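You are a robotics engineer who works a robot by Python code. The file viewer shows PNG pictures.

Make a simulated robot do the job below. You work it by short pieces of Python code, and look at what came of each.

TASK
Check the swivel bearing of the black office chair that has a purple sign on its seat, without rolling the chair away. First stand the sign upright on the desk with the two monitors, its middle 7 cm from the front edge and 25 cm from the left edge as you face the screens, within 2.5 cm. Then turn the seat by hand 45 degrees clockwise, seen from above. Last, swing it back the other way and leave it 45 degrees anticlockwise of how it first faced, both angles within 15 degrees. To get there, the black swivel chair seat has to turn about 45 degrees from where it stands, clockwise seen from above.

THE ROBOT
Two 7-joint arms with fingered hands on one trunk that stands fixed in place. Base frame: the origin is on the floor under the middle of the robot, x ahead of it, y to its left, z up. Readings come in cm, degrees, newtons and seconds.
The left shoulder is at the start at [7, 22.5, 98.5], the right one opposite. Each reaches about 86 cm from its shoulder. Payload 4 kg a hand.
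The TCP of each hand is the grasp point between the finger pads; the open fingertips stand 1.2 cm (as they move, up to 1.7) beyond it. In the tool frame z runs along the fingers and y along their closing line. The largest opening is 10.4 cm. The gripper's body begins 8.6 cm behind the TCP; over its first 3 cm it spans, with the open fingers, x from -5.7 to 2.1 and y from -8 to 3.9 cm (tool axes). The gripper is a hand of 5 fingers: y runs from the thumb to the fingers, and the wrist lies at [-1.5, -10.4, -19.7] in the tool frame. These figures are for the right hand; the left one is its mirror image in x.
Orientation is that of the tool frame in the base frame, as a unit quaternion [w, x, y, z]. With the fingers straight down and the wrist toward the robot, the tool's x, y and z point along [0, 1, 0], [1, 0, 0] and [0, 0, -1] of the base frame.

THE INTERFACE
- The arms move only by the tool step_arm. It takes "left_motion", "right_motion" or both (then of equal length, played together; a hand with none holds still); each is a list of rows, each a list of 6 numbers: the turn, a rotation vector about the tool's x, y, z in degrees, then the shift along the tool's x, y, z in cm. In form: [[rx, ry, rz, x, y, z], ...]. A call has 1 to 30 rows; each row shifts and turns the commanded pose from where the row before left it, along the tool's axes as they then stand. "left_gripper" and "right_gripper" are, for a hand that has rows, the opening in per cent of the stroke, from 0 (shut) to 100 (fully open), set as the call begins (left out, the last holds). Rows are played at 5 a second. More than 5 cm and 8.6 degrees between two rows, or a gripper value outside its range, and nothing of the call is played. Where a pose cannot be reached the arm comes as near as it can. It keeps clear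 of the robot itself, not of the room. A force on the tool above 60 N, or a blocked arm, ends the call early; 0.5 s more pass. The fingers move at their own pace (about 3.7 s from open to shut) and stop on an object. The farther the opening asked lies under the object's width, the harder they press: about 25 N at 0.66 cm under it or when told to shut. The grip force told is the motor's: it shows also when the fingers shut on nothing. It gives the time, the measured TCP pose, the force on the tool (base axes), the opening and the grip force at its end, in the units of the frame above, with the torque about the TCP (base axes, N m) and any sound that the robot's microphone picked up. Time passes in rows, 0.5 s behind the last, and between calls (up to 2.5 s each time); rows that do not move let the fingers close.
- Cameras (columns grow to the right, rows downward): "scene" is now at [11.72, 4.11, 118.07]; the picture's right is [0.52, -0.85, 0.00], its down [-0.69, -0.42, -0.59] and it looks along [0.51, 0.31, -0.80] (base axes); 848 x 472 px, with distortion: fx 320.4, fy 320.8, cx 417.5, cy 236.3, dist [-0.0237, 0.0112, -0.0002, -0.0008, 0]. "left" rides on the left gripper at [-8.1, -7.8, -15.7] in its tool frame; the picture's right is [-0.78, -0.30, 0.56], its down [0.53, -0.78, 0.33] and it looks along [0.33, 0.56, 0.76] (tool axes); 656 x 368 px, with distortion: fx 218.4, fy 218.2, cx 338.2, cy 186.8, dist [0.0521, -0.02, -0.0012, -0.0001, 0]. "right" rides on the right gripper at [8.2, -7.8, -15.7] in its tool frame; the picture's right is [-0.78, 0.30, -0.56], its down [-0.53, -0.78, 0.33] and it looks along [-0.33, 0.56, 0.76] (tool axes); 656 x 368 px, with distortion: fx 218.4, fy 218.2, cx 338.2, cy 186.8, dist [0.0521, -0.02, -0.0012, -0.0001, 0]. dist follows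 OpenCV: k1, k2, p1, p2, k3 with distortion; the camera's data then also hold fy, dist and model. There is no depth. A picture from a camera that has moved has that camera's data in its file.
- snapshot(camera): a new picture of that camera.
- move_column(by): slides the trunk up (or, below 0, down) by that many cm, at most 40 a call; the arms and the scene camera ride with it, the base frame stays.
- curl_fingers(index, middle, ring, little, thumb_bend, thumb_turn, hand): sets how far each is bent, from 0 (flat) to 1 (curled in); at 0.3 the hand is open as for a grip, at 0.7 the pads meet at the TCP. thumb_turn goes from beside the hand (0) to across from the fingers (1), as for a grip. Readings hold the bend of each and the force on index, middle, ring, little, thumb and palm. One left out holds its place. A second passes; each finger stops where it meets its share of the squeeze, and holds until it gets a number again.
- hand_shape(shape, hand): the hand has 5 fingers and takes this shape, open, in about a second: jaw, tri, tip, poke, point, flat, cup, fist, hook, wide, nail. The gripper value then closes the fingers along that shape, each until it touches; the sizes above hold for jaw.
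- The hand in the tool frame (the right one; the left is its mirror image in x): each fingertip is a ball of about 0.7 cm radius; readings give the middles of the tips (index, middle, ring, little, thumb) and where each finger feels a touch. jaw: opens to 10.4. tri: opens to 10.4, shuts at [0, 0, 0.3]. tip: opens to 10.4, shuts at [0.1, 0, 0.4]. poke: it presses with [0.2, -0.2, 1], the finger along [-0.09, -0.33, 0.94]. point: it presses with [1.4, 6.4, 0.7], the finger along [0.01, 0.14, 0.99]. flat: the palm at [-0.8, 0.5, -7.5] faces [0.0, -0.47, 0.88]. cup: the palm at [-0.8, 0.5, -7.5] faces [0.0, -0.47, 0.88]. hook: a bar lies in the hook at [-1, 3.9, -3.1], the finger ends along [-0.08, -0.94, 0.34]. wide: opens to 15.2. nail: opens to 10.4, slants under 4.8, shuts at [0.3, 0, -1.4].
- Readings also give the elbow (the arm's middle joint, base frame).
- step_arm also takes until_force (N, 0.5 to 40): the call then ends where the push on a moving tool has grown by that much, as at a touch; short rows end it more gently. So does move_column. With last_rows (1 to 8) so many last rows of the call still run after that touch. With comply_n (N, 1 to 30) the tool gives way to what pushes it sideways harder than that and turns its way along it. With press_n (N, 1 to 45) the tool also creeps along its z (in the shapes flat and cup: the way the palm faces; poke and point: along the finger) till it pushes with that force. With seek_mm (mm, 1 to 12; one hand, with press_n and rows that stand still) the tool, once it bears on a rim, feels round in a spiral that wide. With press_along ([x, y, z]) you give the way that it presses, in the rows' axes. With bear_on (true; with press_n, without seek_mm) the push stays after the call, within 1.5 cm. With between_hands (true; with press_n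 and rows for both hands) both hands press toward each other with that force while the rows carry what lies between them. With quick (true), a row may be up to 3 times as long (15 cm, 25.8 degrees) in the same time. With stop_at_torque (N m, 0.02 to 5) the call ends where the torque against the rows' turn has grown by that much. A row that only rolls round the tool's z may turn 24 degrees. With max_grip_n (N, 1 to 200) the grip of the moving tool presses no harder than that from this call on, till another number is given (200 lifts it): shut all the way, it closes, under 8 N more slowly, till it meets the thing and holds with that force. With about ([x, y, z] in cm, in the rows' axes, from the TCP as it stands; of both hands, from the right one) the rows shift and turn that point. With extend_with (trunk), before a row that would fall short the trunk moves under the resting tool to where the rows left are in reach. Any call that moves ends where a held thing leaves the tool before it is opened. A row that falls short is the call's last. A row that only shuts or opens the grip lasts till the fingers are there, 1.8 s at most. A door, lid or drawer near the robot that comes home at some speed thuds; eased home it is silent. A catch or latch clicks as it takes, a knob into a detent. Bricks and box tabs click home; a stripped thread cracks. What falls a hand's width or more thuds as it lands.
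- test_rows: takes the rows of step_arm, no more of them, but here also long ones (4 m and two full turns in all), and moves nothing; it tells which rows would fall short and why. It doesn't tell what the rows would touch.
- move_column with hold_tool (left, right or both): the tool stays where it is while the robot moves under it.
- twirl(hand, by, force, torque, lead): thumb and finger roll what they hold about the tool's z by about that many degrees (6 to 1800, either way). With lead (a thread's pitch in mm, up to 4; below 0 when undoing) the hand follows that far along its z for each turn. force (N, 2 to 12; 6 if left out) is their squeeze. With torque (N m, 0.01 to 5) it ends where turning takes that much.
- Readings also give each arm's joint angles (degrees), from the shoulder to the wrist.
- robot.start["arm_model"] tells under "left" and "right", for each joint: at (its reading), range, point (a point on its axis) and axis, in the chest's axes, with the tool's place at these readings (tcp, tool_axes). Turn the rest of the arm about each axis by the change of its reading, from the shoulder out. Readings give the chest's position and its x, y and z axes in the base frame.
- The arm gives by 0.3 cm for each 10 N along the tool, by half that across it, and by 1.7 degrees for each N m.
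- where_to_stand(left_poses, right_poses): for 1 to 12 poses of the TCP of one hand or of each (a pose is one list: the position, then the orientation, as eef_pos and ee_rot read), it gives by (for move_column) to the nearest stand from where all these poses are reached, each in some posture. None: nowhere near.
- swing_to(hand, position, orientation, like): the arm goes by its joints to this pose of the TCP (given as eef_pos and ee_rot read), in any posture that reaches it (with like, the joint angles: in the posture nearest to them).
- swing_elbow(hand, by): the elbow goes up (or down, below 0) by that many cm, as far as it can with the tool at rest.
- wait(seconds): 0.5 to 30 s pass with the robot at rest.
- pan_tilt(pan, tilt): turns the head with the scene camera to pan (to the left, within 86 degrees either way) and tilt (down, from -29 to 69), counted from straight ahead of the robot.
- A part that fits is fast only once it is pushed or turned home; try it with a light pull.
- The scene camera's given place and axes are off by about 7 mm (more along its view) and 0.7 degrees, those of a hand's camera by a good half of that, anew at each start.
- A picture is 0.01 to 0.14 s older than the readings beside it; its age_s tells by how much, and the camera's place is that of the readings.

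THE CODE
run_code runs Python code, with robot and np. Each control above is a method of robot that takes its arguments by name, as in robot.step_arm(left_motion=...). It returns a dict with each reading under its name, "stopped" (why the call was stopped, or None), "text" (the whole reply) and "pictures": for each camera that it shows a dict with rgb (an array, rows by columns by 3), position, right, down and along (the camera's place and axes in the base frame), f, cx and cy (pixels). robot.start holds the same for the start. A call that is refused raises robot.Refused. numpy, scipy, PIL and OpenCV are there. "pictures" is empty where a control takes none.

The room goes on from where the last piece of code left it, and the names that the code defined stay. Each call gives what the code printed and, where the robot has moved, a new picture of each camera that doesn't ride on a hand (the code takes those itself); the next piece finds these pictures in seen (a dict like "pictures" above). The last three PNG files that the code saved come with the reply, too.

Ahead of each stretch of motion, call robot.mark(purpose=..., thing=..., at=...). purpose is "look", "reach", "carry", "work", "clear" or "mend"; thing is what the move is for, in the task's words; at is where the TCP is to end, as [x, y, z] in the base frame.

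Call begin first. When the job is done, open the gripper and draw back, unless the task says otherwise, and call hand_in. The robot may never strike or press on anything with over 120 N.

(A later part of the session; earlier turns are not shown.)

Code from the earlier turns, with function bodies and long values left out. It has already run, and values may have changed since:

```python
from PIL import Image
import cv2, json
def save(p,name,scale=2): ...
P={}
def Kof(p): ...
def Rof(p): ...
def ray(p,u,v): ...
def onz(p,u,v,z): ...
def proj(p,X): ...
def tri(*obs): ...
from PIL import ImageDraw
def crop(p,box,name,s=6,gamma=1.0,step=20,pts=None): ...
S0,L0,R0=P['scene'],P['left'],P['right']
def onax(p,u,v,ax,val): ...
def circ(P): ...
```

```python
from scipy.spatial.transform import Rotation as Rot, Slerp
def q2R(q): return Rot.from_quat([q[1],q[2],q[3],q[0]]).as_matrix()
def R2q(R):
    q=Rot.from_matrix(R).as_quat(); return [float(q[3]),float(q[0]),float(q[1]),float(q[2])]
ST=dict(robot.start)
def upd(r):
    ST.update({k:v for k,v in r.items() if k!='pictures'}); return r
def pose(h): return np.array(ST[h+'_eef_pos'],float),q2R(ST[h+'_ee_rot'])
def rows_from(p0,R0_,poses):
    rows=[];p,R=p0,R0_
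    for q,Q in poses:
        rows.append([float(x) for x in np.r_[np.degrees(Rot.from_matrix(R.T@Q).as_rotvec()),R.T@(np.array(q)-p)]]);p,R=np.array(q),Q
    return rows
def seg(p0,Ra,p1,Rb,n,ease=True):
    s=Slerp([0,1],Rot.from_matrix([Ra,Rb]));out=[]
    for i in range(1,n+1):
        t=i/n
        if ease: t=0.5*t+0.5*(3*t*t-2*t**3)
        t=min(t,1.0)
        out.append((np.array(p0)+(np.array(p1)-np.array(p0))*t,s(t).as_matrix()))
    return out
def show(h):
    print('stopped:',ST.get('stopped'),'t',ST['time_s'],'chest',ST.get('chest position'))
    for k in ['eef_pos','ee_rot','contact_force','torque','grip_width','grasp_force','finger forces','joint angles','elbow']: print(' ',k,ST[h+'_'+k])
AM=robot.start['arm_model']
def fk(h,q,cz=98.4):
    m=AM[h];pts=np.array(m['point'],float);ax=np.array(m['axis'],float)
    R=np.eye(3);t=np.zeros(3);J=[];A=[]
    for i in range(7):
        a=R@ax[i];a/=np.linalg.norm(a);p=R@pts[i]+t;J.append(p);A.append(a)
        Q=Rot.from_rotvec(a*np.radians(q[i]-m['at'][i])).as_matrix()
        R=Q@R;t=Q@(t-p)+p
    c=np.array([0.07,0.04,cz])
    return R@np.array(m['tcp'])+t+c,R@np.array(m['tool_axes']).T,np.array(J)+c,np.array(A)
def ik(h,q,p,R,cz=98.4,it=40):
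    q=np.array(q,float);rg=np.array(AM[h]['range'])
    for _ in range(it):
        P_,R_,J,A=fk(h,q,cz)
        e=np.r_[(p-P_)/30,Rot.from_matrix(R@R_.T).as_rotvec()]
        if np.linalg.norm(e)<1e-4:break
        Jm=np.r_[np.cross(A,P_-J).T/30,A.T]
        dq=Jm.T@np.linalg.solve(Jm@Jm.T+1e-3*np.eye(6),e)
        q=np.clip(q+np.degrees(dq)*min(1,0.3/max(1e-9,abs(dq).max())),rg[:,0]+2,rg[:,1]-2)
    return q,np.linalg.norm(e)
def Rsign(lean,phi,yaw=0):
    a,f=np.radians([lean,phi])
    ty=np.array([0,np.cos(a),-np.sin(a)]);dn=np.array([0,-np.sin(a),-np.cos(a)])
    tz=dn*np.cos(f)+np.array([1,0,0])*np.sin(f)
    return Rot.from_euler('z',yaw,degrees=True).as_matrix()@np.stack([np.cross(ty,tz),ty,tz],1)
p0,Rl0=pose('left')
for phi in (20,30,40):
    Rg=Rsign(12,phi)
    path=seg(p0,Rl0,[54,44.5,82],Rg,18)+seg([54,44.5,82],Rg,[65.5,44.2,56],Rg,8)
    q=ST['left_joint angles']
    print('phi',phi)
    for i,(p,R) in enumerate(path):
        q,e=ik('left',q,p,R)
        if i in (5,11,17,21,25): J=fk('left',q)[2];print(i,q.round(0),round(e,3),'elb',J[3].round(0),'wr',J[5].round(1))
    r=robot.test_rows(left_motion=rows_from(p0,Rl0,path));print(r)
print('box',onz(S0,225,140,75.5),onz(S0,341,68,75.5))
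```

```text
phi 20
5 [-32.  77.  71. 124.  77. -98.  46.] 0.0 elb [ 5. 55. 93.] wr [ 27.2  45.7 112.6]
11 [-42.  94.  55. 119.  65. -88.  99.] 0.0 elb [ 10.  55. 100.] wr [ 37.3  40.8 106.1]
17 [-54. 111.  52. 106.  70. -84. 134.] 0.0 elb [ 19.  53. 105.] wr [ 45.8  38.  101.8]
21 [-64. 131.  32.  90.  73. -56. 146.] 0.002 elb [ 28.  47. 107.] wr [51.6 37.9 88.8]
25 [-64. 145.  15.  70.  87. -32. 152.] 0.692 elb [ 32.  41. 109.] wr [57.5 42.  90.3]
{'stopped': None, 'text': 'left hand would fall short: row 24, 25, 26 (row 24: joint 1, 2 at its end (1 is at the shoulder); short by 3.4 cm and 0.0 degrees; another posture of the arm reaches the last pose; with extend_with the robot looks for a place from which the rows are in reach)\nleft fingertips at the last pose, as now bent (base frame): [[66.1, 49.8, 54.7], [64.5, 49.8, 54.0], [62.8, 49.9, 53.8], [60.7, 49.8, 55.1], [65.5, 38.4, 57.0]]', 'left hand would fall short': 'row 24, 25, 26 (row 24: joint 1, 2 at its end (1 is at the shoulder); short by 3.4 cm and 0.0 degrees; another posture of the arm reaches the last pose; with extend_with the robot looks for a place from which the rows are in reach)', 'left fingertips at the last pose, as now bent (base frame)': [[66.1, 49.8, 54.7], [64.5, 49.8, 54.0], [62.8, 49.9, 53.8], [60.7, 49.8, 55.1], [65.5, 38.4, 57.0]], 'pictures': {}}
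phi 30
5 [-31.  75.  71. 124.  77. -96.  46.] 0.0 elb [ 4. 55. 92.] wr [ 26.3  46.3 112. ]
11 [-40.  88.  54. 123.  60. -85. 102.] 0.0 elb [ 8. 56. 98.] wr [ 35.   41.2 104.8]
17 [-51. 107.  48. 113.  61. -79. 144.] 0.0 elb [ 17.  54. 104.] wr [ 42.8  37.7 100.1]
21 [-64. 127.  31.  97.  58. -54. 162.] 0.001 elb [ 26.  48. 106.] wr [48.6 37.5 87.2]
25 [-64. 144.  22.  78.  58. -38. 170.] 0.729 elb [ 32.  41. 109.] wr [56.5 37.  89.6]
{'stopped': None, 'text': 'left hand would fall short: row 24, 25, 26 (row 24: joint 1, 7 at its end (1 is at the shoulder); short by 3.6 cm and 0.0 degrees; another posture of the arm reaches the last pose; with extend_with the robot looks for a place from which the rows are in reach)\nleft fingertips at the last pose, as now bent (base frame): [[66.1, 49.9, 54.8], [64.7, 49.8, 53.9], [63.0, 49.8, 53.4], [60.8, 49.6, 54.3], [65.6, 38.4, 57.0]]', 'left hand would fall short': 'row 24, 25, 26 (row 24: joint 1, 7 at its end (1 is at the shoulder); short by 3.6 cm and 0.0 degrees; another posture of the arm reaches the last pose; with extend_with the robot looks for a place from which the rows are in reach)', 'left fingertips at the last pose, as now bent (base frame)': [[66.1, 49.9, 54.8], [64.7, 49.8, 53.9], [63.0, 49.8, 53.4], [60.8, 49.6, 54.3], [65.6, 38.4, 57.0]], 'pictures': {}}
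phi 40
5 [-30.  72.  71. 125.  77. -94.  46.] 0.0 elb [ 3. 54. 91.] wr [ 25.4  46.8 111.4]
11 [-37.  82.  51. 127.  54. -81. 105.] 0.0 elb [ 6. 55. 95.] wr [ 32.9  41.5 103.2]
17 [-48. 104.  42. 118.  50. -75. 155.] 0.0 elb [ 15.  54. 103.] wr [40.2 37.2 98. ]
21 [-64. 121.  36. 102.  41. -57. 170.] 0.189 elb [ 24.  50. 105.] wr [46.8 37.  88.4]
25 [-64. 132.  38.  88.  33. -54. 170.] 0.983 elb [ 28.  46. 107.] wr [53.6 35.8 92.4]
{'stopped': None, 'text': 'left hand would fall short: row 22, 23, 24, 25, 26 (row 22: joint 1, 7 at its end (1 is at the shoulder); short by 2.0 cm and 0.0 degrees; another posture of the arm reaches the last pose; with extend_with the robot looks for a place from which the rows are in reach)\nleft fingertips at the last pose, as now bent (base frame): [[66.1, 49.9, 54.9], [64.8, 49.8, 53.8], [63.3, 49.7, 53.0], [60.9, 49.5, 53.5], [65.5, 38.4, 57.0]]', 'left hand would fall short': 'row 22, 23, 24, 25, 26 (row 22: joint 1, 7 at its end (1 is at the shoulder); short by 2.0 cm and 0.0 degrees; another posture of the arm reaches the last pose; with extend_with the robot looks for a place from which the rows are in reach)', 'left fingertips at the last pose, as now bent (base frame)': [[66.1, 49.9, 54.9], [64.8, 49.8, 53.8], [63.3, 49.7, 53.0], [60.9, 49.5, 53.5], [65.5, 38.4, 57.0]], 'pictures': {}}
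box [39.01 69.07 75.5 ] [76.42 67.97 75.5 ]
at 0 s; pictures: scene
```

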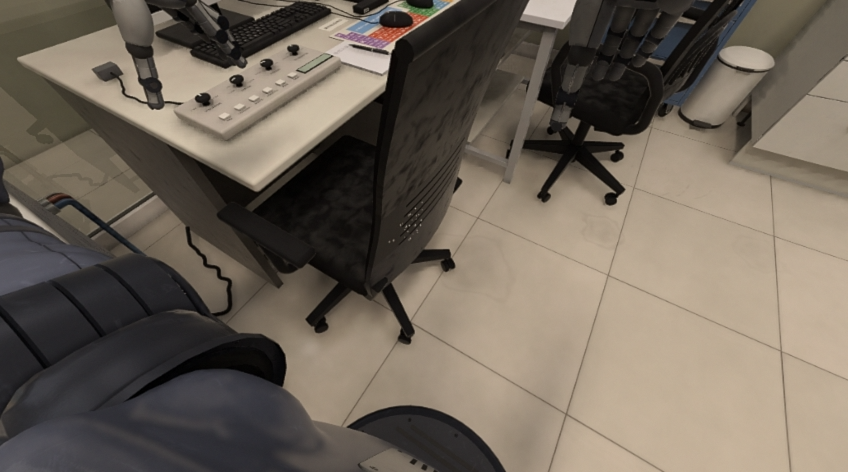

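```python
def swivel(h,J):
    S,E,W=J[1],J[3],J[5];n=(W-S)/np.linalg.norm(W-S)
    d=np.array([0,0,-1.]);d-=n*(d@n);d/=np.linalg.norm(d);o=np.cross(n,d)*(1 if h=='left' else -1)
    e=E-S;return np.degrees(np.arctan2(e@o,e@d))
from scipy.optimize import least_squares
def fkfast(h,q,cz=98.4):
    m=AMn[h];R=np.eye(3);t=np.zeros(3);J=np.zeros((7,3));A=np.zeros((7,3))
    for i in range(7):
        a=R@m['ax'][i];p=R@m['pts'][i]+t;J[i]=p;A[i]=a
        Q=cv2.Rodrigues(a*np.radians(q[i]-m['at'][i]))[0]
        R=Q@R;t=Q@(t-p)+p
    c=np.array([0.07,0.04,cz])
    return R@m['tcp']+t+c,R@m['T'],J+c,A
AMn={h:dict(ax=np.array(m['axis'])/np.linalg.norm(m['axis'],axis=1)[:,None],pts=np.array(m['point']),at=np.array(m['at']),tcp=np.array(m['tcp']),T=np.array(m['tool_axes']).T) for h,m in AM.items()}
fk=fkfast
def iks(h,q0,p,R,sw,cz=98.4):
    rg=np.array(AM[h]['range'])
    def f(q):
        P_,R_,J,A=fk(h,q,cz)
        return np.r_[(p-P_),30*cv2.Rodrigues(R@R_.T)[0][:,0],(swivel(h,J)-sw)*0.2]
    s=least_squares(f,np.clip(q0,rg[:,0]+1,rg[:,1]-1),bounds=(rg[:,0],rg[:,1]),max_nfev=40)
    return s.x,np.linalg.norm(s.fun)
rng=np.random.default_rng(0)
def allik(h,p,R,sw,cz=98.4,n=12):
    rg=np.array(AM[h]['range']);out=[]
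    for k in range(n):
        q,e=iks(h,rng.uniform(rg[:,0],rg[:,1]),np.array(p,float),R,sw,cz)
        if e<0.05 and not any(abs(q-o).max()<5 for o in out): out.append(q)
    return out
print('start swivel',swivel('left',fk('left',ST['left_joint angles'])[2]))
Rg=Rsign(12,25)
for name,p in [('look',[54,44.5,82]),('grasp',[65.5,44.2,56]),('place',[58.3,59.3,84])]:
    for sw in (50,70,90,110):
        for q in allik('left',p,Rg,sw):
            J=fk('left',q)[2];print(name,sw,q.round(0),'elb',J[3].round(0),'wr',J[5].round(1))
```

```text
start swivel 41.68120723578964
look 50 [  38.   54.  -14.  109. -148.  114.  -69.] elb [21. 49. 84.] wr [ 44.3  37.9 101. ]
look 50 [  38.   54.  -14.  109.   32. -114.  111.] elb [21. 49. 84.] wr [ 44.3  37.9 101. ]
look 70 [  52.   68.  -39.  109.   47. -103.  125.] elb [19. 53. 91.] wr [ 44.3  37.9 101. ]
look 90 [  99.   75.  -95.  109. -120.   90.  -45.] elb [ 18.  54. 100.] wr [ 44.3  37.9 101. ]
look 90 [ 99.  75. -95. 109.  60. -90. 135.] elb [ 18.  54. 100.] wr [ 44.3  37.9 101. ]
look 110 [ 139.   66. -146.  109.   70.  -75.  142.] elb [ 18.  52. 108.] wr [ 44.3  37.9 101. ]
look 110 [ -41.  114.   34.  109. -110.   75.  -38.] elb [ 18.  52. 108.] wr [ 44.3  37.9 101. ]
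look 110 [ 140.   66. -146.  109. -110.   75.  -38.] elb [ 18.  52. 108.] wr [ 44.3  37.9 101. ]
look 110 [-41. 114.  34. 109.  70. -75. 142.] elb [ 18.  52. 108.] wr [ 44.3  37.9 101. ]
grasp 50 [ 37.  35. -30.  65.  14. -73. 114.] elb [25. 40. 77.] wr [55.8 37.6 75. ]
grasp 70 [ 45.  42. -53.  65.  27. -69. 125.] elb [26. 44. 81.] wr [55.8 37.6 75. ]
grasp 70 [  45.   43.  -53.   65. -153.   69.  -55.] elb [26. 44. 81.] wr [55.8 37.6 75. ]
grasp 90 [ 59.  47. -80.  65.  40. -63. 135.] elb [28. 45. 86.] wr [55.8 37.6 75. ]
grasp 90 [  59.   47.  -80.   65. -140.   63.  -45.] elb [28. 45. 86.] wr [55.8 37.6 75. ]
grasp 110 [  74.   46. -108.   65.   52.  -55.  144.] elb [30. 45. 91.] wr [55.8 37.6 75. ]
grasp 110 [  74.   46. -108.   65. -128.   55.  -36.] elb [30. 45. 91.] wr [55.8 37.6 75. ]
place 50 [ 49.  60. -17.  80.  35. -97.  92.] elb [21. 51. 89.] wr [ 48.6  52.7 103. ]
place 50 [  49.   60.  -17.   80. -145.   97.  -88.] elb [21. 51. 89.] wr [ 48.6  52.7 103. ]
place 70 [ 64.  71. -47.  80.  51. -88. 102.] elb [19. 53. 94.] wr [ 48.6  52.7 103. ]
place 70 [  64.   71.  -47.   80. -129.   88.  -78.] elb [19. 53. 94.] wr [ 48.6  52.7 103. ]
place 90 [ 105.   74. -101.   80.   65.  -76.  109.] elb [ 18.  54. 101.] wr [ 48.6  52.7 103. ]
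place 90 [ 105.   74. -101.   80. -115.   76.  -71.] elb [ 18.  54. 101.] wr [ 48.6  52.7 103. ]
place 110 [ -43.  113.   33.   80. -102.   64.  -66.] elb [ 18.  52. 107.] wr [ 48.6  52.7 103. ]
place 110 [ 136.   67. -147.   80.   78.  -64.  114.] elb [ 18.  52. 107.] wr [ 48.6  52.7 103. ]
place 110 [ 137.   67. -147.   80. -102.   64.  -66.] elb [ 18.  52. 107.] wr [ 48.6  52.7 103. ]
place 110 [-44. 113.  33.  80.  78. -64. 114.] elb [ 18.  52. 107.] wr [ 48.6  52.7 103. ]
at 0 s; pictures: none, as the robot has not moved
```

```python
qs=np.array(ST['left_joint angles'])
pA=np.array([56,44.5,82.])
qA,e=iks('left',[52,68,-39,109,47,-103,125],pA,Rg,72);print(qA,e)
HP=np.array([[0,0,0],[-0.6,6.6,1],[4.3,6.4,-1.2],[0,-6.7,1],[-8.1,-7.8,-15.7],[5.8,4,-8]])
for t in np.linspace(0,1,11):
    q=qs+(qA-qs)*t;p,R,J,A=fk('left',q);H=p+HP@R.T
    print(round(t,1),'tcp',p.round(0),'elb',J[3].round(0),'wr',J[5].round(0),'cam',H[4].round(0),'min',H.min(0).round(0),'max',H.max(0).round(0))
q=qA
for p,R in seg(pA,Rg,[65.5,44.2,56],Rg,8)+seg([65.5,44.2,56],Rg,[60,44.2,88],Rg,8)+seg([60,44.2,88],Rg,[58.3,59.5,86],Rg,5):
    q,e=ik('left',q,p,R);J=fk('left',q)[2];print(p.round(0),q.round(0),round(e,3),'elb',J[3].round(0),'wr',J[5].round(1))
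```

```text
[  59.89   66.78  -47.49  104.88   48.15 -101.16  124.94] 0.00011307476429917452
0.0 tcp [32. 48. 98.] elb [ 4. 55. 92.] wr [ 21.  49. 118.] cam [ 24.  40. 114.] min [24. 40. 97.] max [ 38.  54. 114.]
0.1 tcp [34. 48. 96.] elb [ 6. 55. 91.] wr [ 24.  50. 116.] cam [ 28.  40. 113.] min [28. 40. 95.] max [ 41.  55. 113.]
0.2 tcp [37. 47. 94.] elb [ 7. 55. 90.] wr [ 27.  50. 114.] cam [ 33.  41. 112.] min [30. 41. 92.] max [ 43.  56. 112.]
0.3 tcp [39. 47. 92.] elb [ 9. 54. 90.] wr [ 30.  50. 112.] cam [ 37.  42. 110.] min [33. 42. 90.] max [ 45.  56. 110.]
0.4 tcp [42. 46. 90.] elb [10. 54. 89.] wr [ 33.  49. 110.] cam [ 41.  42. 109.] min [37. 42. 87.] max [ 47.  56. 109.]
0.5 tcp [45. 45. 88.] elb [12. 54. 89.] wr [ 36.  47. 108.] cam [ 45.  42. 107.] min [40. 40. 85.] max [ 49.  55. 107.]
0.6 tcp [47. 45. 86.] elb [14. 54. 89.] wr [ 38.  46. 107.] cam [ 48.  42. 105.] min [44. 39. 83.] max [ 51.  54. 105.]
0.7 tcp [50. 44. 85.] elb [15. 53. 90.] wr [ 41.  44. 105.] cam [ 51.  42. 104.] min [45. 38. 82.] max [ 53.  53. 104.]
0.8 tcp [52. 44. 83.] elb [17. 53. 90.] wr [ 43.  42. 104.] cam [ 54.  41. 102.] min [46. 37. 81.] max [ 54.  51. 102.]
0.9 tcp [54. 44. 82.] elb [19. 53. 91.] wr [ 45.  40. 102.] cam [ 55.  41. 101.] min [46. 37. 80.] max [ 56.  51. 101.]
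1.0 tcp [56. 45. 82.] elb [20. 52. 92.] wr [ 46.  38. 101.] cam [ 57.  41. 101.] min [47. 38. 80.] max [ 57.  51. 101.]
[57. 44. 80.] [ 58.  66. -49. 103.  46. -98. 126.] 0.0 elb [20. 52. 92.] wr [47.1 37.8 98.8]
[58. 44. 77.] [ 56.  64. -50. 101.  44. -95. 127.] 0.0 elb [21. 52. 91.] wr [48.2 37.8 95.8]
[59. 44. 73.] [ 53.  62. -52.  97.  41. -90. 127.] 0.0 elb [22. 51. 89.] wr [49.6 37.8 92. ]
[61. 44. 69.] [ 51.  58. -54.  91.  38. -85. 128.] 0.0 elb [22. 50. 88.] wr [51.1 37.7 88. ]
[62. 44. 65.] [ 50.  54. -56.  85.  35. -80. 128.] 0.0 elb [23. 48. 86.] wr [52.5 37.7 84. ]
[64. 44. 61.] [ 49.  50. -57.  78.  33. -76. 128.] 0.0 elb [25. 47. 84.] wr [53.9 37.6 80.3]
[65. 44. 58.] [ 48.  47. -58.  71.  31. -71. 127.] 0.0 elb [26. 45. 83.] wr [55.  37.6 77.2]
[66. 44. 56.] [ 48.  44. -59.  65.  30. -68. 127.] 0.0 elb [26. 44. 82.] wr [55.8 37.6 75. ]
[65. 44. 59.] [ 49.  46. -58.  70.  31. -72. 127.] 0.0 elb [26. 45. 83.] wr [55.3 37.6 77.7]
[64. 44. 62.] [ 50.  50. -57.  77.  33. -77. 127.] 0.0 elb [25. 47. 85.] wr [54.7 37.6 81.5]
[64. 44. 67.] [ 53.  53. -55.  83.  36. -82. 126.] 0.0 elb [25. 48. 87.] wr [53.9 37.6 86.1]
[63. 44. 72.] [ 56.  56. -53.  88.  39. -88. 124.] 0.0 elb [24. 49. 88.] wr [53.1 37.6 91. ]
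[62. 44. 77.] [ 60.  58. -52.  91.  41. -94. 123.] 0.0 elb [24. 50. 90.] wr [52.2 37.6 96. ]
[61. 44. 82.] [  64.   58.  -50.   93.   44. -100.  121.] 0.0 elb [24. 50. 91.] wr [ 51.4  37.6 100.5]
[60. 44. 85.] [  68.   59.  -49.   94.   45. -104.  119.] 0.0 elb [25. 50. 93.] wr [ 50.8  37.6 104.3]
[60. 44. 88.] [  71.   58.  -48.   94.   46. -107.  117.] 0.0 elb [25. 50. 94.] wr [ 50.3  37.6 107. ]
[60. 47. 88.] [  70.   61.  -47.   93.   47. -105.  115.] 0.0 elb [24. 51. 94.] wr [ 50.1  39.9 106.7]
[59. 50. 87.] [  69.   64.  -47.   90.   48. -101.  111.] 0.0 elb [22. 52. 94.] wr [ 49.7  43.3 106.3]
[59. 54. 87.] [ 68.  67. -46.  86.  49. -97. 107.] 0.0 elb [21. 52. 94.] wr [ 49.2  47.1 105.8]
[59. 57. 86.] [ 67.  69. -46.  82.  49. -93. 103.] 0.0 elb [20. 53. 95.] wr [ 48.9  50.5 105.3]
[58. 60. 86.] [ 67.  70. -46.  79.  50. -90. 100.] 0.0 elb [19. 53. 95.] wr [ 48.6  52.9 105. ]
at 0 s; pictures: none, as the robot has not moved
```

```python
robot.mark(purpose='reach',thing='purple sign',at=[65.5,44.2,56])
r=upd(robot.swing_to(hand='left',position=pA.tolist(),orientation=R2q(Rg),like=[float(x) for x in qA]));show('left')
L1=robot.snapshot(camera='left')['pictures']['left'];save(L1,'a.png')
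print(proj(L1,[[59.87,42.58,48],[71.17,42.18,48],[59.87,44.7,58.8],[71.17,44.57,58.3]]))
crop(L1,(340,170,470,300),'b.png',s=8,gamma=0.55,step=10)
```

```text
stopped: None t 4.0 chest [0.08, 0.04, 98.39]
  eef_pos [56.05, 44.46, 82.07]
  ee_rot [0.215, -0.023, 0.971, -0.105]
  contact_force [0.3, 0.2, 0.7]
  torque [0.0, 0.02, 0.0]
  grip_width 10.36
  grasp_force 0.1
  finger forces [0.0, 0.0, 0.0, 0.0, 0.1, 0.0]
  joint angles [58.3, 66.1, -45.2, 104.6, 47.6, -101.6, 124.2]
  elbow [20.34, 51.95, 91.91]
[[374.   255.55]
 [421.25 240.1 ]
 [372.   240.91]
 [428.56 221.16]]
at 4 s; pictures: scene, a.png, b.png
```

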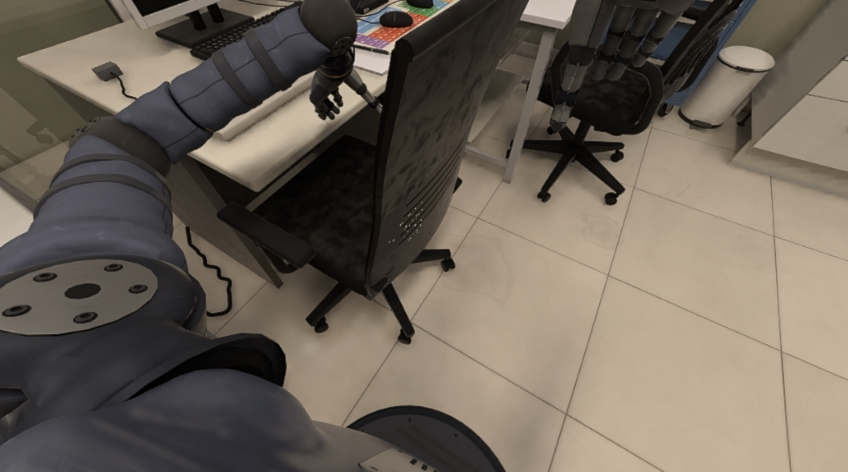

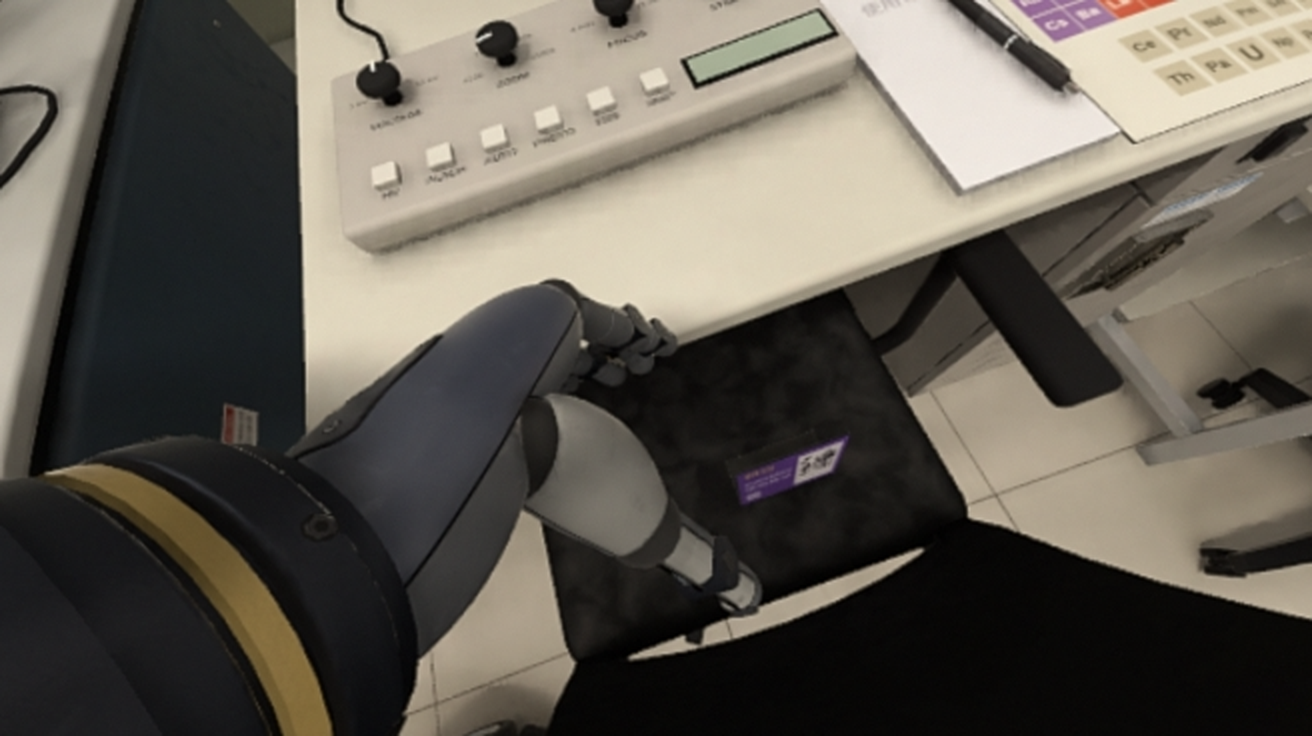

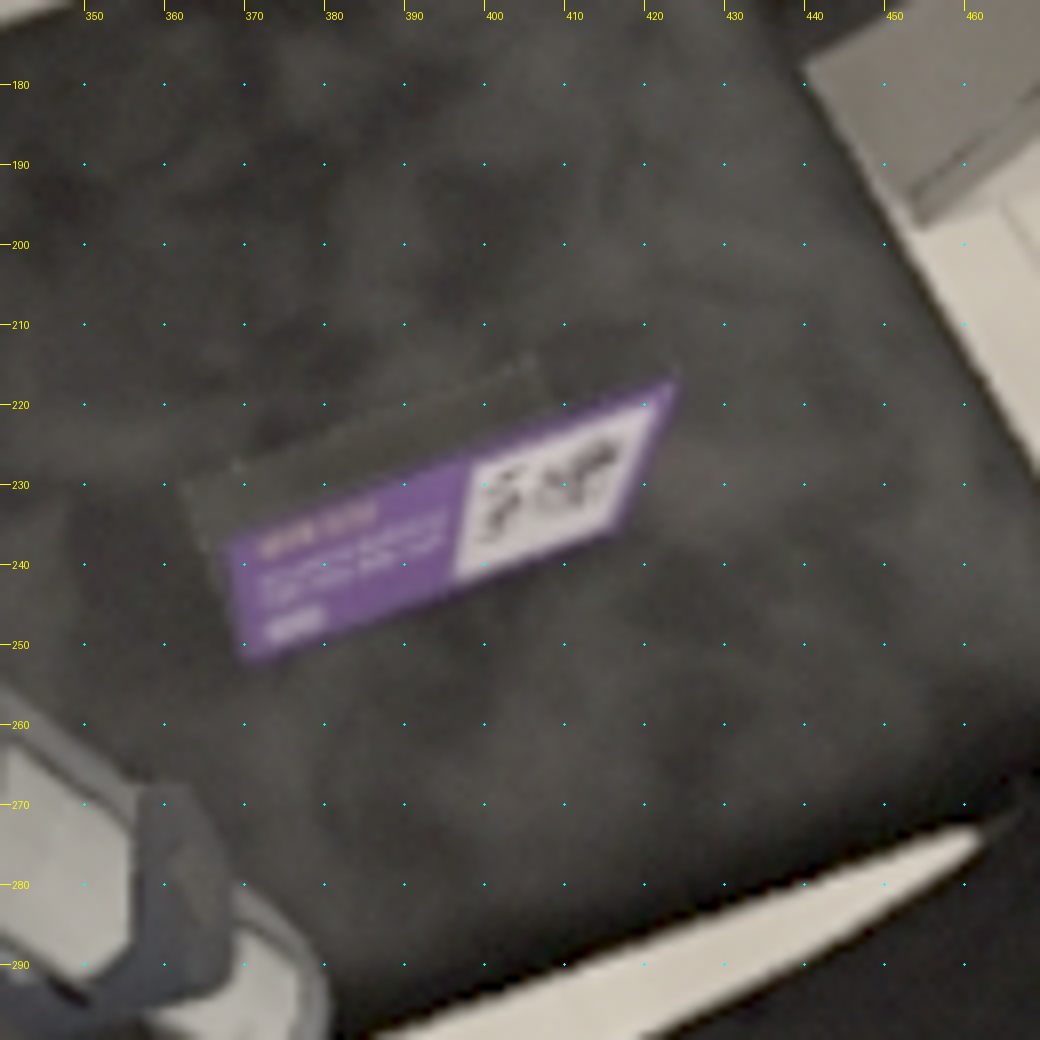

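```python
sg={'BL':((411,173),(369.5,252.6)),'BR':((396.5,148.5),(417,236.3)),'TL':((393,163),(367.5,237.2)),'TR':((378.3,137.6),(424.6,216.8)),'FL':((397,182),(361.7,230)),'FR':((384.5,158),(406,214.5))}
for k,(a,b) in sg.items(): print(k,tri((L0,*a),(L1,*b)))
print('paper',tri((L0,315,111),(L1,480.5,95)),tri((S0,381.5,73),(L1,480.5,95)))
print('far armrest',tri((L0,362,88),(L1,562,192)),tri((L0,367,96),(L1,528,204)))
crop(L1,(120,0,400,230),'a.png',s=5)
crop(L1,(380,0,656,230),'b.png',s=5)
crop(L0,(190,180,420,368),'c.png',s=6)
```

```text
BL (array([59.08, 42.97, 49.47]), [0.46, 0.46])
BR (array([70.35, 42.67, 49.17]), [0.54, 0.54])
TL (array([59.26, 45.05, 59.8 ]), [0.44, 0.44])
TR (array([70.46, 44.94, 59.45]), [0.49, 0.49])
FL (array([59.29, 48.21, 49.04]), [0.54, 0.54])
FR (array([70.34, 47.94, 48.7 ]), [0.68, 0.68])
paper (array([76.89, 54.12, 77.63]), [0.49, 0.49]) (array([77.95, 55.26, 76.78]), [0.13, 0.13])
far armrest (array([93.87, 40.88, 59.64]), [0.51, 0.51]) (array([85.76, 40.91, 62.13]), [0.5, 0.5])
at 4 s; pictures: a.png, b.png, c.png
```

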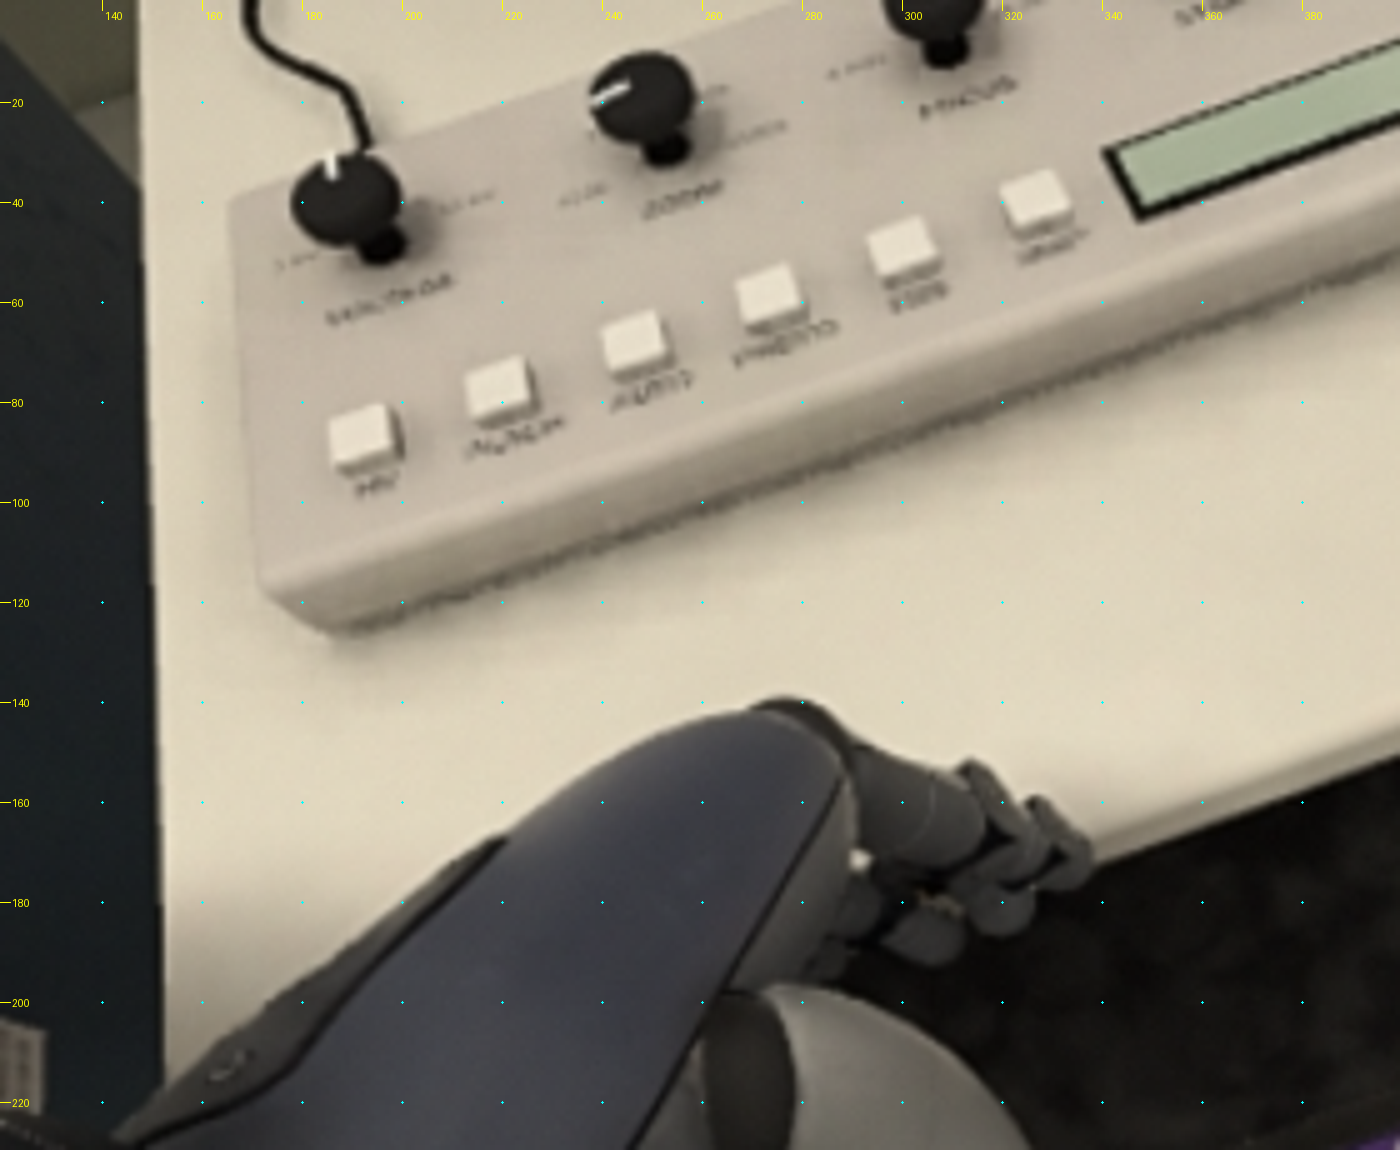

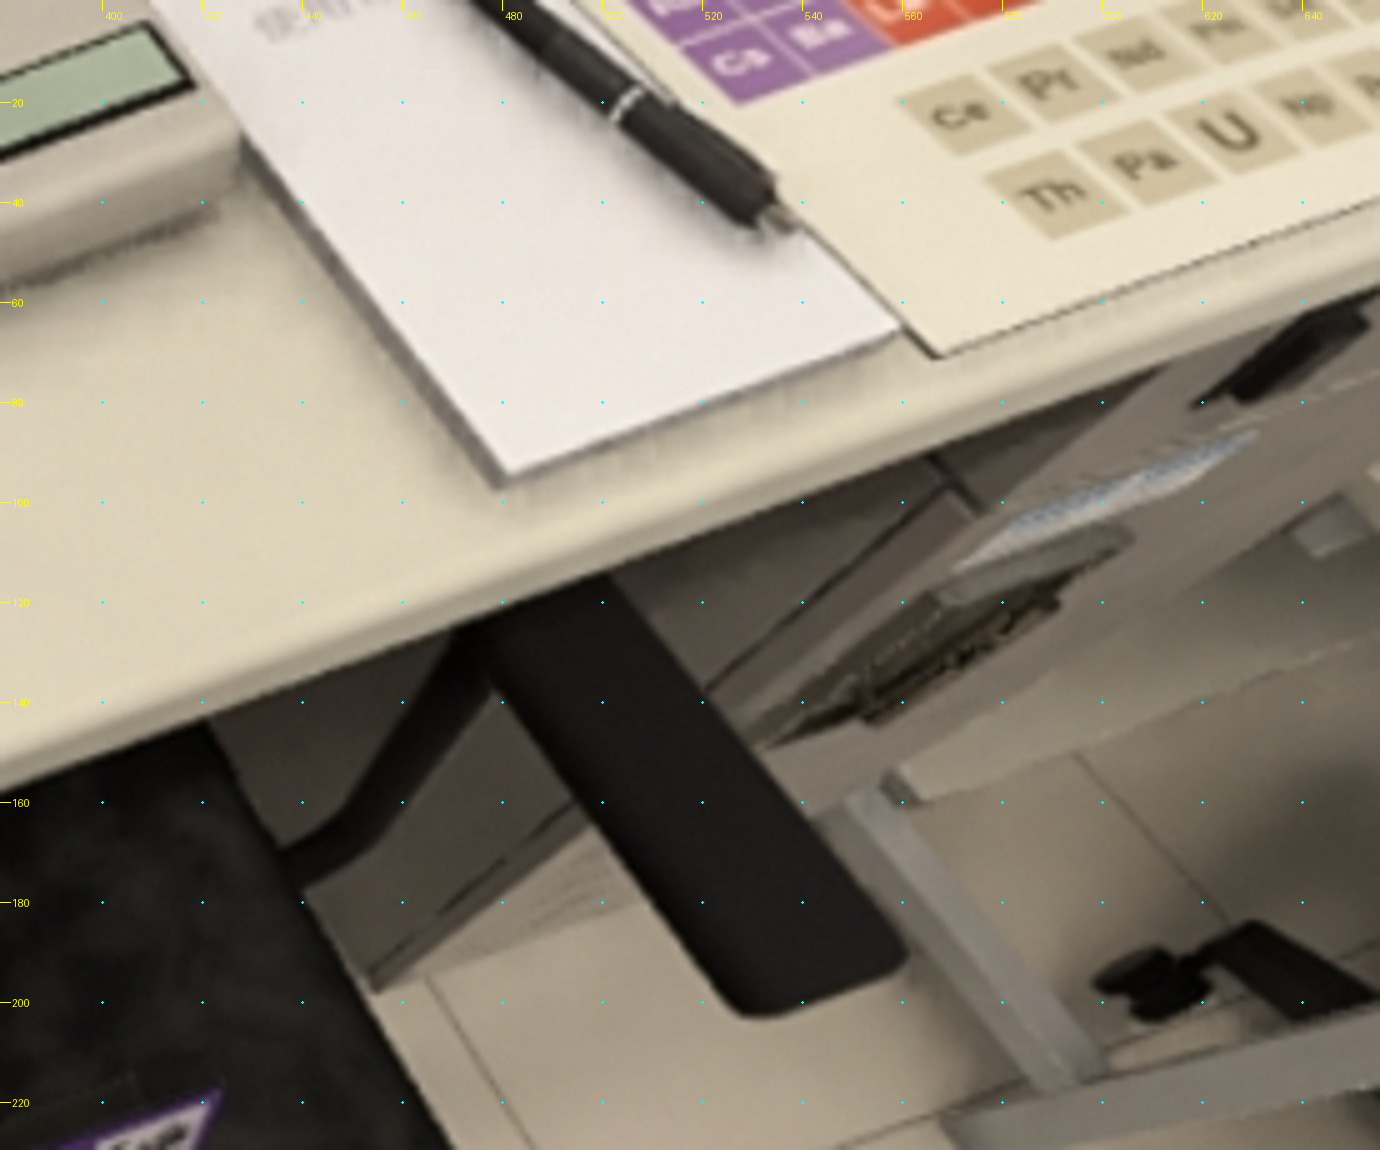

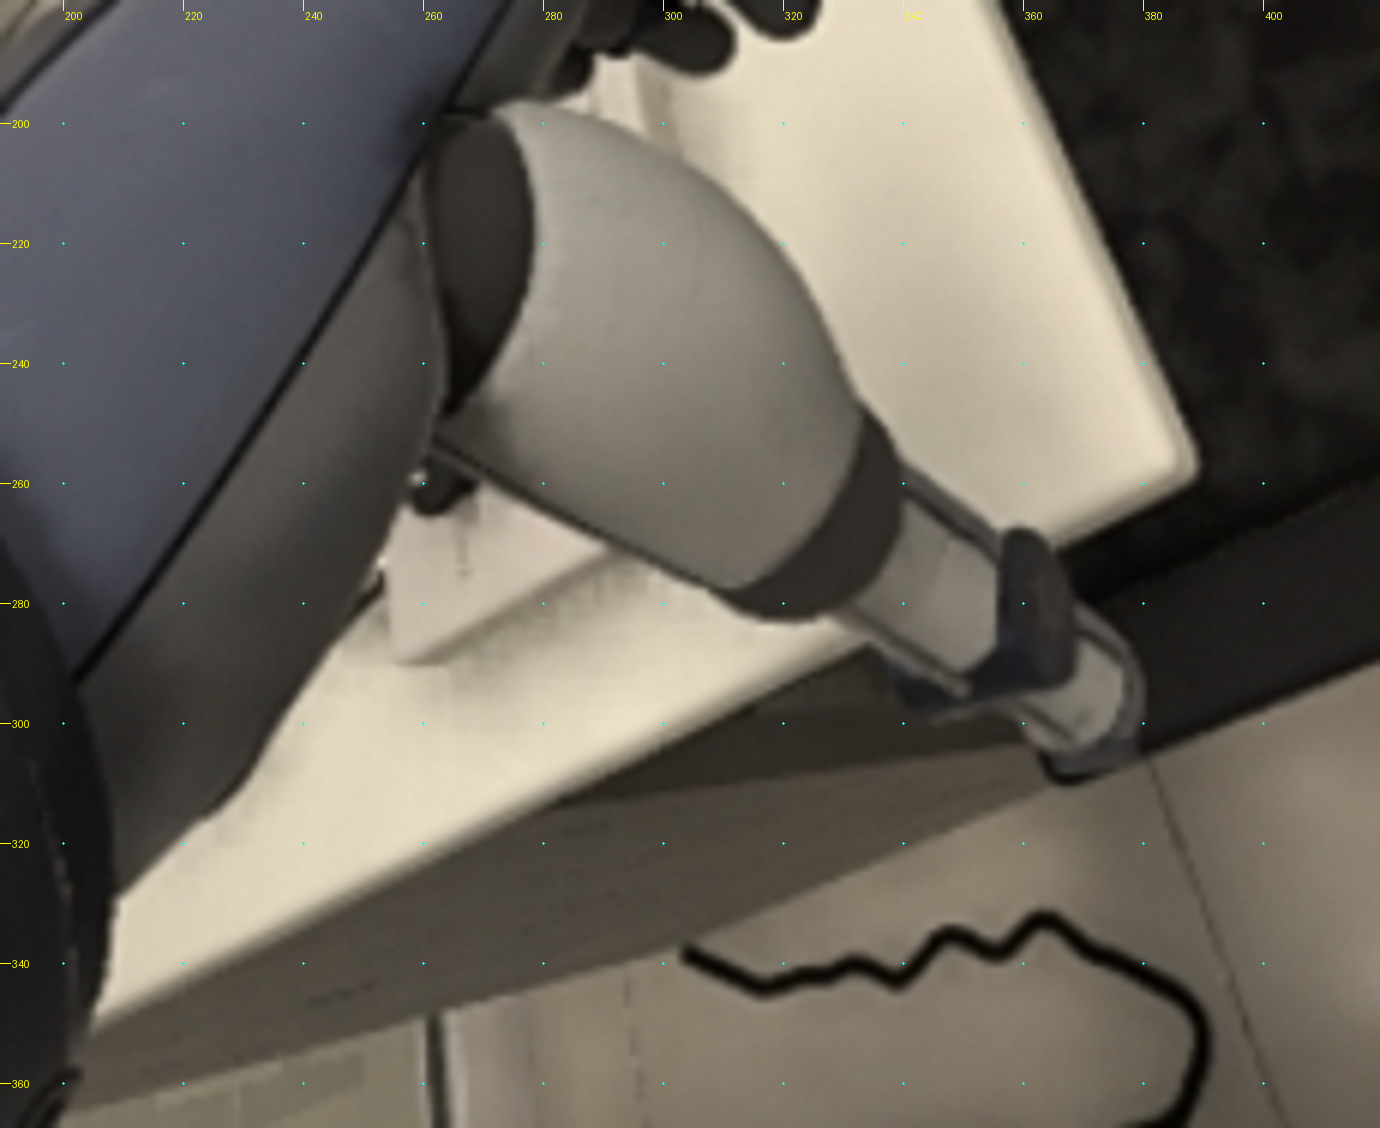

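```python
for p,c in [(S0,'scene'),(L0,'left'),(L1,'left'),(R0,'right')]: p['cam']=c
TR={k:[(L0,*a),(L1,*b)] for k,(a,b) in sg.items() if k[0]!='F'}
TR.update({
'paper':[(L0,315,111),(L1,481.7,94),(S0,381.5,73)],
'dcorner':[(S0,254.5,186),(L0,386,256)],
'armRO':[(S0,299,267),(L0,478,263)],'armRI':[(S0,314.5,251),(L0,464,241)],
'b1':[(S0,223.3,115),(L1,191.3,86)],'b2':[(S0,238.7,106),(L1,218.5,76.5)],'b3':[(S0,253,97),(L1,246,67.5)],'b4':[(S0,266.7,89),(L1,273,58)],'b5':[(S0,279.5,81.3),(L1,299.7,48.5)],'b6':[(S0,291.7,74),(L1,326,39)],
'lcd1':[(S0,295.7,69.8),(L1,339.7,29.5)],'lcd2':[(S0,304.5,72.8),(L1,347.5,44.2)],'lcd3':[(S0,332.7,55),(L1,418.7,17)],'lcd4':[(S0,324,52.3),(L1,409.5,4)],
'penring':[(S0,371.7,49),(L1,505,20)],
'knob1':[(S0,202,97),(L1,188.7,39)],'knob2':[(S0,236,79),(L1,248,19)],
'boxBL':[(L0,255,290),(L1,164.7,39.5)],
'castor2':[(S0,404,338),(L0,498,227),(R0,135,266)],
'tile1':[(S0,412.5,324),(R0,143,247)],'tile2':[(S0,566.5,414),(R0,279,301),(L0,654,132)],'tile3':[(S0,477.5,217.5),(R0,232,143.5),(L1,498,247)],
'leg':[(S0,509.5,183),(R0,264.5,115.5)],
})
FLOOR={'tile1','tile2','tile3','leg'}
CORR={c:np.zeros(6) for c in ('scene','left','right')}
def fix(p,x=None):
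    x=CORR[p['cam']] if x is None else x
    R=Rof(p);U,_,Vt=np.linalg.svd(R);R=U@Vt;Rn=R@cv2.Rodrigues(np.radians(x[:3]))[0];q=dict(p)
    q['position']=p['position']+R@x[3:];q['right'],q['down'],q['along']=Rn.T;return q
def bundle(TR,verbose=True):
    keys=list(TR);cams=['scene','left','right']
    X0=np.array([tri(*TR[k])[0] for k in keys])
    def f(v):
        C={c:v[6*i:6*i+6] for i,c in enumerate(cams)};X=v[18:].reshape(-1,3);res=[];cache={}
        for k,x in zip(keys,X):
            for p,u,w in TR[k]:
                if id(p) not in cache: cache[id(p)]=fix(p,C[p['cam']])
                res+=list((proj(cache[id(p)],x)[0]-[u,w])/0.6)
            if k in FLOOR: res.append(x[2]/0.2)
        res+=list(C['scene']/[.5,.5,.5,.5,.5,.8])+list(C['left']/[.3,.3,.3,.3,.3,.4])+list(C['right']/[.3,.3,.3,.3,.3,.4])
        return np.array(res)
    s=least_squares(f,np.r_[np.zeros(18),X0.ravel()],loss='soft_l1',f_scale=2)
    for i,c in enumerate(cams): CORR[c]=s.x[6*i:6*i+6];print(c,CORR[c])
    X=dict(zip(keys,s.x[18:].reshape(-1,3)))
    if verbose:
        for k in keys: print(k,X[k],[round(float(np.linalg.norm(proj(fix(p),X[k])[0]-[u,w])),1) for p,u,w in TR[k]])
    return X
X=bundle(TR)
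l0,l1,s0=fix(L0),fix(L1),fix(S0)
for z in (74,75,76,77):
    print(z,'left edge L1',[onz(l1,u,v,z)[:2].round(1).tolist() for u,v in [(147.3,0),(150,120),(152.3,214)]],'L0',[onz(l0,u,v,z)[:2].round(1).tolist() for u,v in [(206,351),(300,304),(386,261)]],'S0',onz(s0,256,191.5,z))
    print('   front L1',[onz(l1,u,v,z)[:2].round(1).tolist() for u,v in [(340,172.5),(420,143.5),(560,92.5),(654,56)]],'L0',[onz(l0,u,v,z)[:2].round(1).tolist() for u,v in [(389,255),(355.5,180)]])
    print('   box',onz(l1,186,126.5,z),onz(s0,225,139.5,z),onz(l1,422,41,z))
```

```text
scene [-0.05 -0.41  0.5   0.44 -0.27  0.75]
left [ 0.11 -0.54 -0.07  0.    0.5  -0.26]
right [ 0.26  0.38  0.32  0.09 -0.13  0.11]
BL [58.49 43.11 50.62] [0.0, 0.0]
BR [69.43 42.87 50.65] [0.3, 0.2]
TL [58.76 45.12 60.52] [0.2, 0.1]
TR [69.69 45.04 60.44] [0.0, 0.0]
paper [77.64 54.77 76.99] [0.4, 0.2, 0.3]
dcorner [33.26 52.89 75.5 ] [0.1, 0.1]
armRO [27.94 41.26 63.84] [0.4, 0.3]
armRI [32.25 41.08 64.03] [0.1, 0.1]
b1 [42.53 70.32 79.52] [0.2, 0.1]
b2 [46.49 70.28 79.55] [0.2, 0.1]
b3 [50.48 70.22 79.56] [0.2, 0.1]
b4 [54.46 70.23 79.53] [0.1, 0.0]
b5 [58.42 70.23 79.52] [0.1, 0.1]
b6 [62.32 70.15 79.57] [0.2, 0.1]
lcd1 [64.76 71.38 79.27] [0.4, 0.2]
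lcd2 [64.84 68.42 79.12] [0.3, 0.1]
lcd3 [75.15 68.18 79.36] [0.1, 0.1]
lcd4 [75.22 71.22 79.34] [0.1, 0.1]
penring [86.17 64.1  77.59] [0.2, 0.1]
knob1 [43.79 78.07 80.66] [0.3, 0.2]
knob2 [52.88 78.08 80.58] [0.1, 0.0]
boxBL [38.72 83.49 78.76] [0.4, 0.2]
castor2 [42.74 29.1   3.19] [1.2, 0.5, 1.0]
tile1 [49.49 31.   -0.  ] [1.8, 1.1]
tile2 [ 49.52 -28.58  -0.  ] [0.2, 0.4, 0.2]
tile3 [110.2   31.29   0.01] [0.2, 0.4, 0.2]
leg [139.96  27.1   -0.  ] [0.4, 0.4]
74 left edge L1 [[31.6, 108.2], [31.4, 73.6], [31.4, 56.6]] L0 [[33.1, 110.2], [32.9, 75.7], [32.9, 53.8]] S0 [33.12 53.22 74.  ]
   front L1 [[57.7, 52.8], [69.3, 52.7], [88.9, 52.6], [103.8, 52.9]] L0 [[33.6, 52.8], [51.6, 52.8]]
   box [37.27 69.69 74.  ] [40.78 71.76 74.  ] [77.8  69.79 74.  ]
75 left edge L1 [[32.5, 105.7], [32.4, 72.3], [32.4, 55.9]] L0 [[32.9, 108.4], [32.6, 74.8], [32.6, 53.4]] S0 [32.65 52.09 75.  ]
   front L1 [[57.7, 52.3], [68.8, 52.3], [87.7, 52.2], [102.0, 52.5]] L0 [[33.3, 52.5], [50.9, 52.5]]
   box [37.98 68.6  75.  ] [40.13 70.21 75.  ] [77.01 68.69 75.  ]
76 left edge L1 [[33.4, 103.2], [33.3, 71.1], [33.3, 55.3]] L0 [[32.6, 106.7], [32.4, 73.9], [32.4, 53.1]] S0 [32.18 50.96 76.  ]
   front L1 [[57.6, 51.8], [68.3, 51.8], [86.5, 51.7], [100.3, 52.0]] L0 [[33.0, 52.1], [50.2, 52.2]]
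   box [38.69 67.5  76.  ] [39.49 68.65 76.  ] [76.22 67.59 76.  ]
77 left edge L1 [[34.3, 100.7], [34.2, 69.9], [34.2, 54.7]] L0 [[32.4, 104.9], [32.2, 73.0], [32.1, 52.7]] S0 [31.7  49.84 77.  ]
   front L1 [[57.6, 51.4], [67.9, 51.3], [85.3, 51.2], [98.6, 51.5]] L0 [[32.8, 51.8], [49.5, 51.8]]
   box [39.4  66.41 77.  ] [38.84 67.1  77.  ] [75.44 66.5  77.  ]
at 4 s; pictures: none, as the robot has not moved
```

```python
from scipy.interpolate import CubicSpline, PchipInterpolator
def curve(pts,Rs,n,ease=0.6):
    pts=np.array(pts,float);d=np.r_[0,np.cumsum(np.linalg.norm(np.diff(pts,axis=0),axis=1))];d/=d[-1]
    cs=PchipInterpolator(d,pts);sl=Slerp(d,Rot.from_matrix(Rs));out=[]
    for i in range(1,n+1):
        t=i/n;t=min(1.0,(1-ease)*t+ease*(3*t*t-2*t**3));out.append((cs(t),sl(t).as_matrix()))
    return out
def go(h,path,grip=None,**kw):
    p,R=pose(h);a={h+'_motion':rows_from(p,R,path)}
    if grip is not None:a[h+'_gripper']=grip
    r=upd(robot.step_arm(**a,**kw));show(h);return r
def snap(c):
    p=robot.snapshot(camera=c)['pictures'][c];p['cam']=c;return p
Rg=Rsign(12,25,-1)
p,R=pose('left')
robot.mark(purpose='reach',thing='purple sign',at=[64.5,44.4,57.3])
r=go('left',curve([p,[58.8,44.1,73],[61.7,45.4,64.5]],[R,Rg,Rg],14),grip=45)
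L2=snap('left');save(L2,'a.png')
pp=proj(fix(L2),[X[k] for k in ('BL','BR','TL','TR')]);print(pp)
crop(L2,(310,170,470,300),'b.png',s=8,gamma=0.55,step=10,pts=pp)
```

```text
stopped: None t 7.3 chest [-0.0, 0.09, 98.56]
  eef_pos [61.55, 45.57, 64.46]
  ee_rot [0.214, -0.013, 0.971, -0.104]
  contact_force [0.0, -0.8, 0.2]
  torque [-0.03, 0.05, -0.03]
  grip_width 4.59
  grasp_force 0.1
  finger forces [0.1, 0.0, 0.1, 0.1, 0.0, 0.0]
  joint angles [46.6, 55.3, -52.5, 84.4, 34.4, -78.7, 125.4]
  elbow [22.43, 48.83, 85.24]
[[336.97 265.71]
 [409.53 239.33]
 [320.7  242.96]
 [418.89 205.77]]
at 7 s; pictures: scene, a.png, b.png
```

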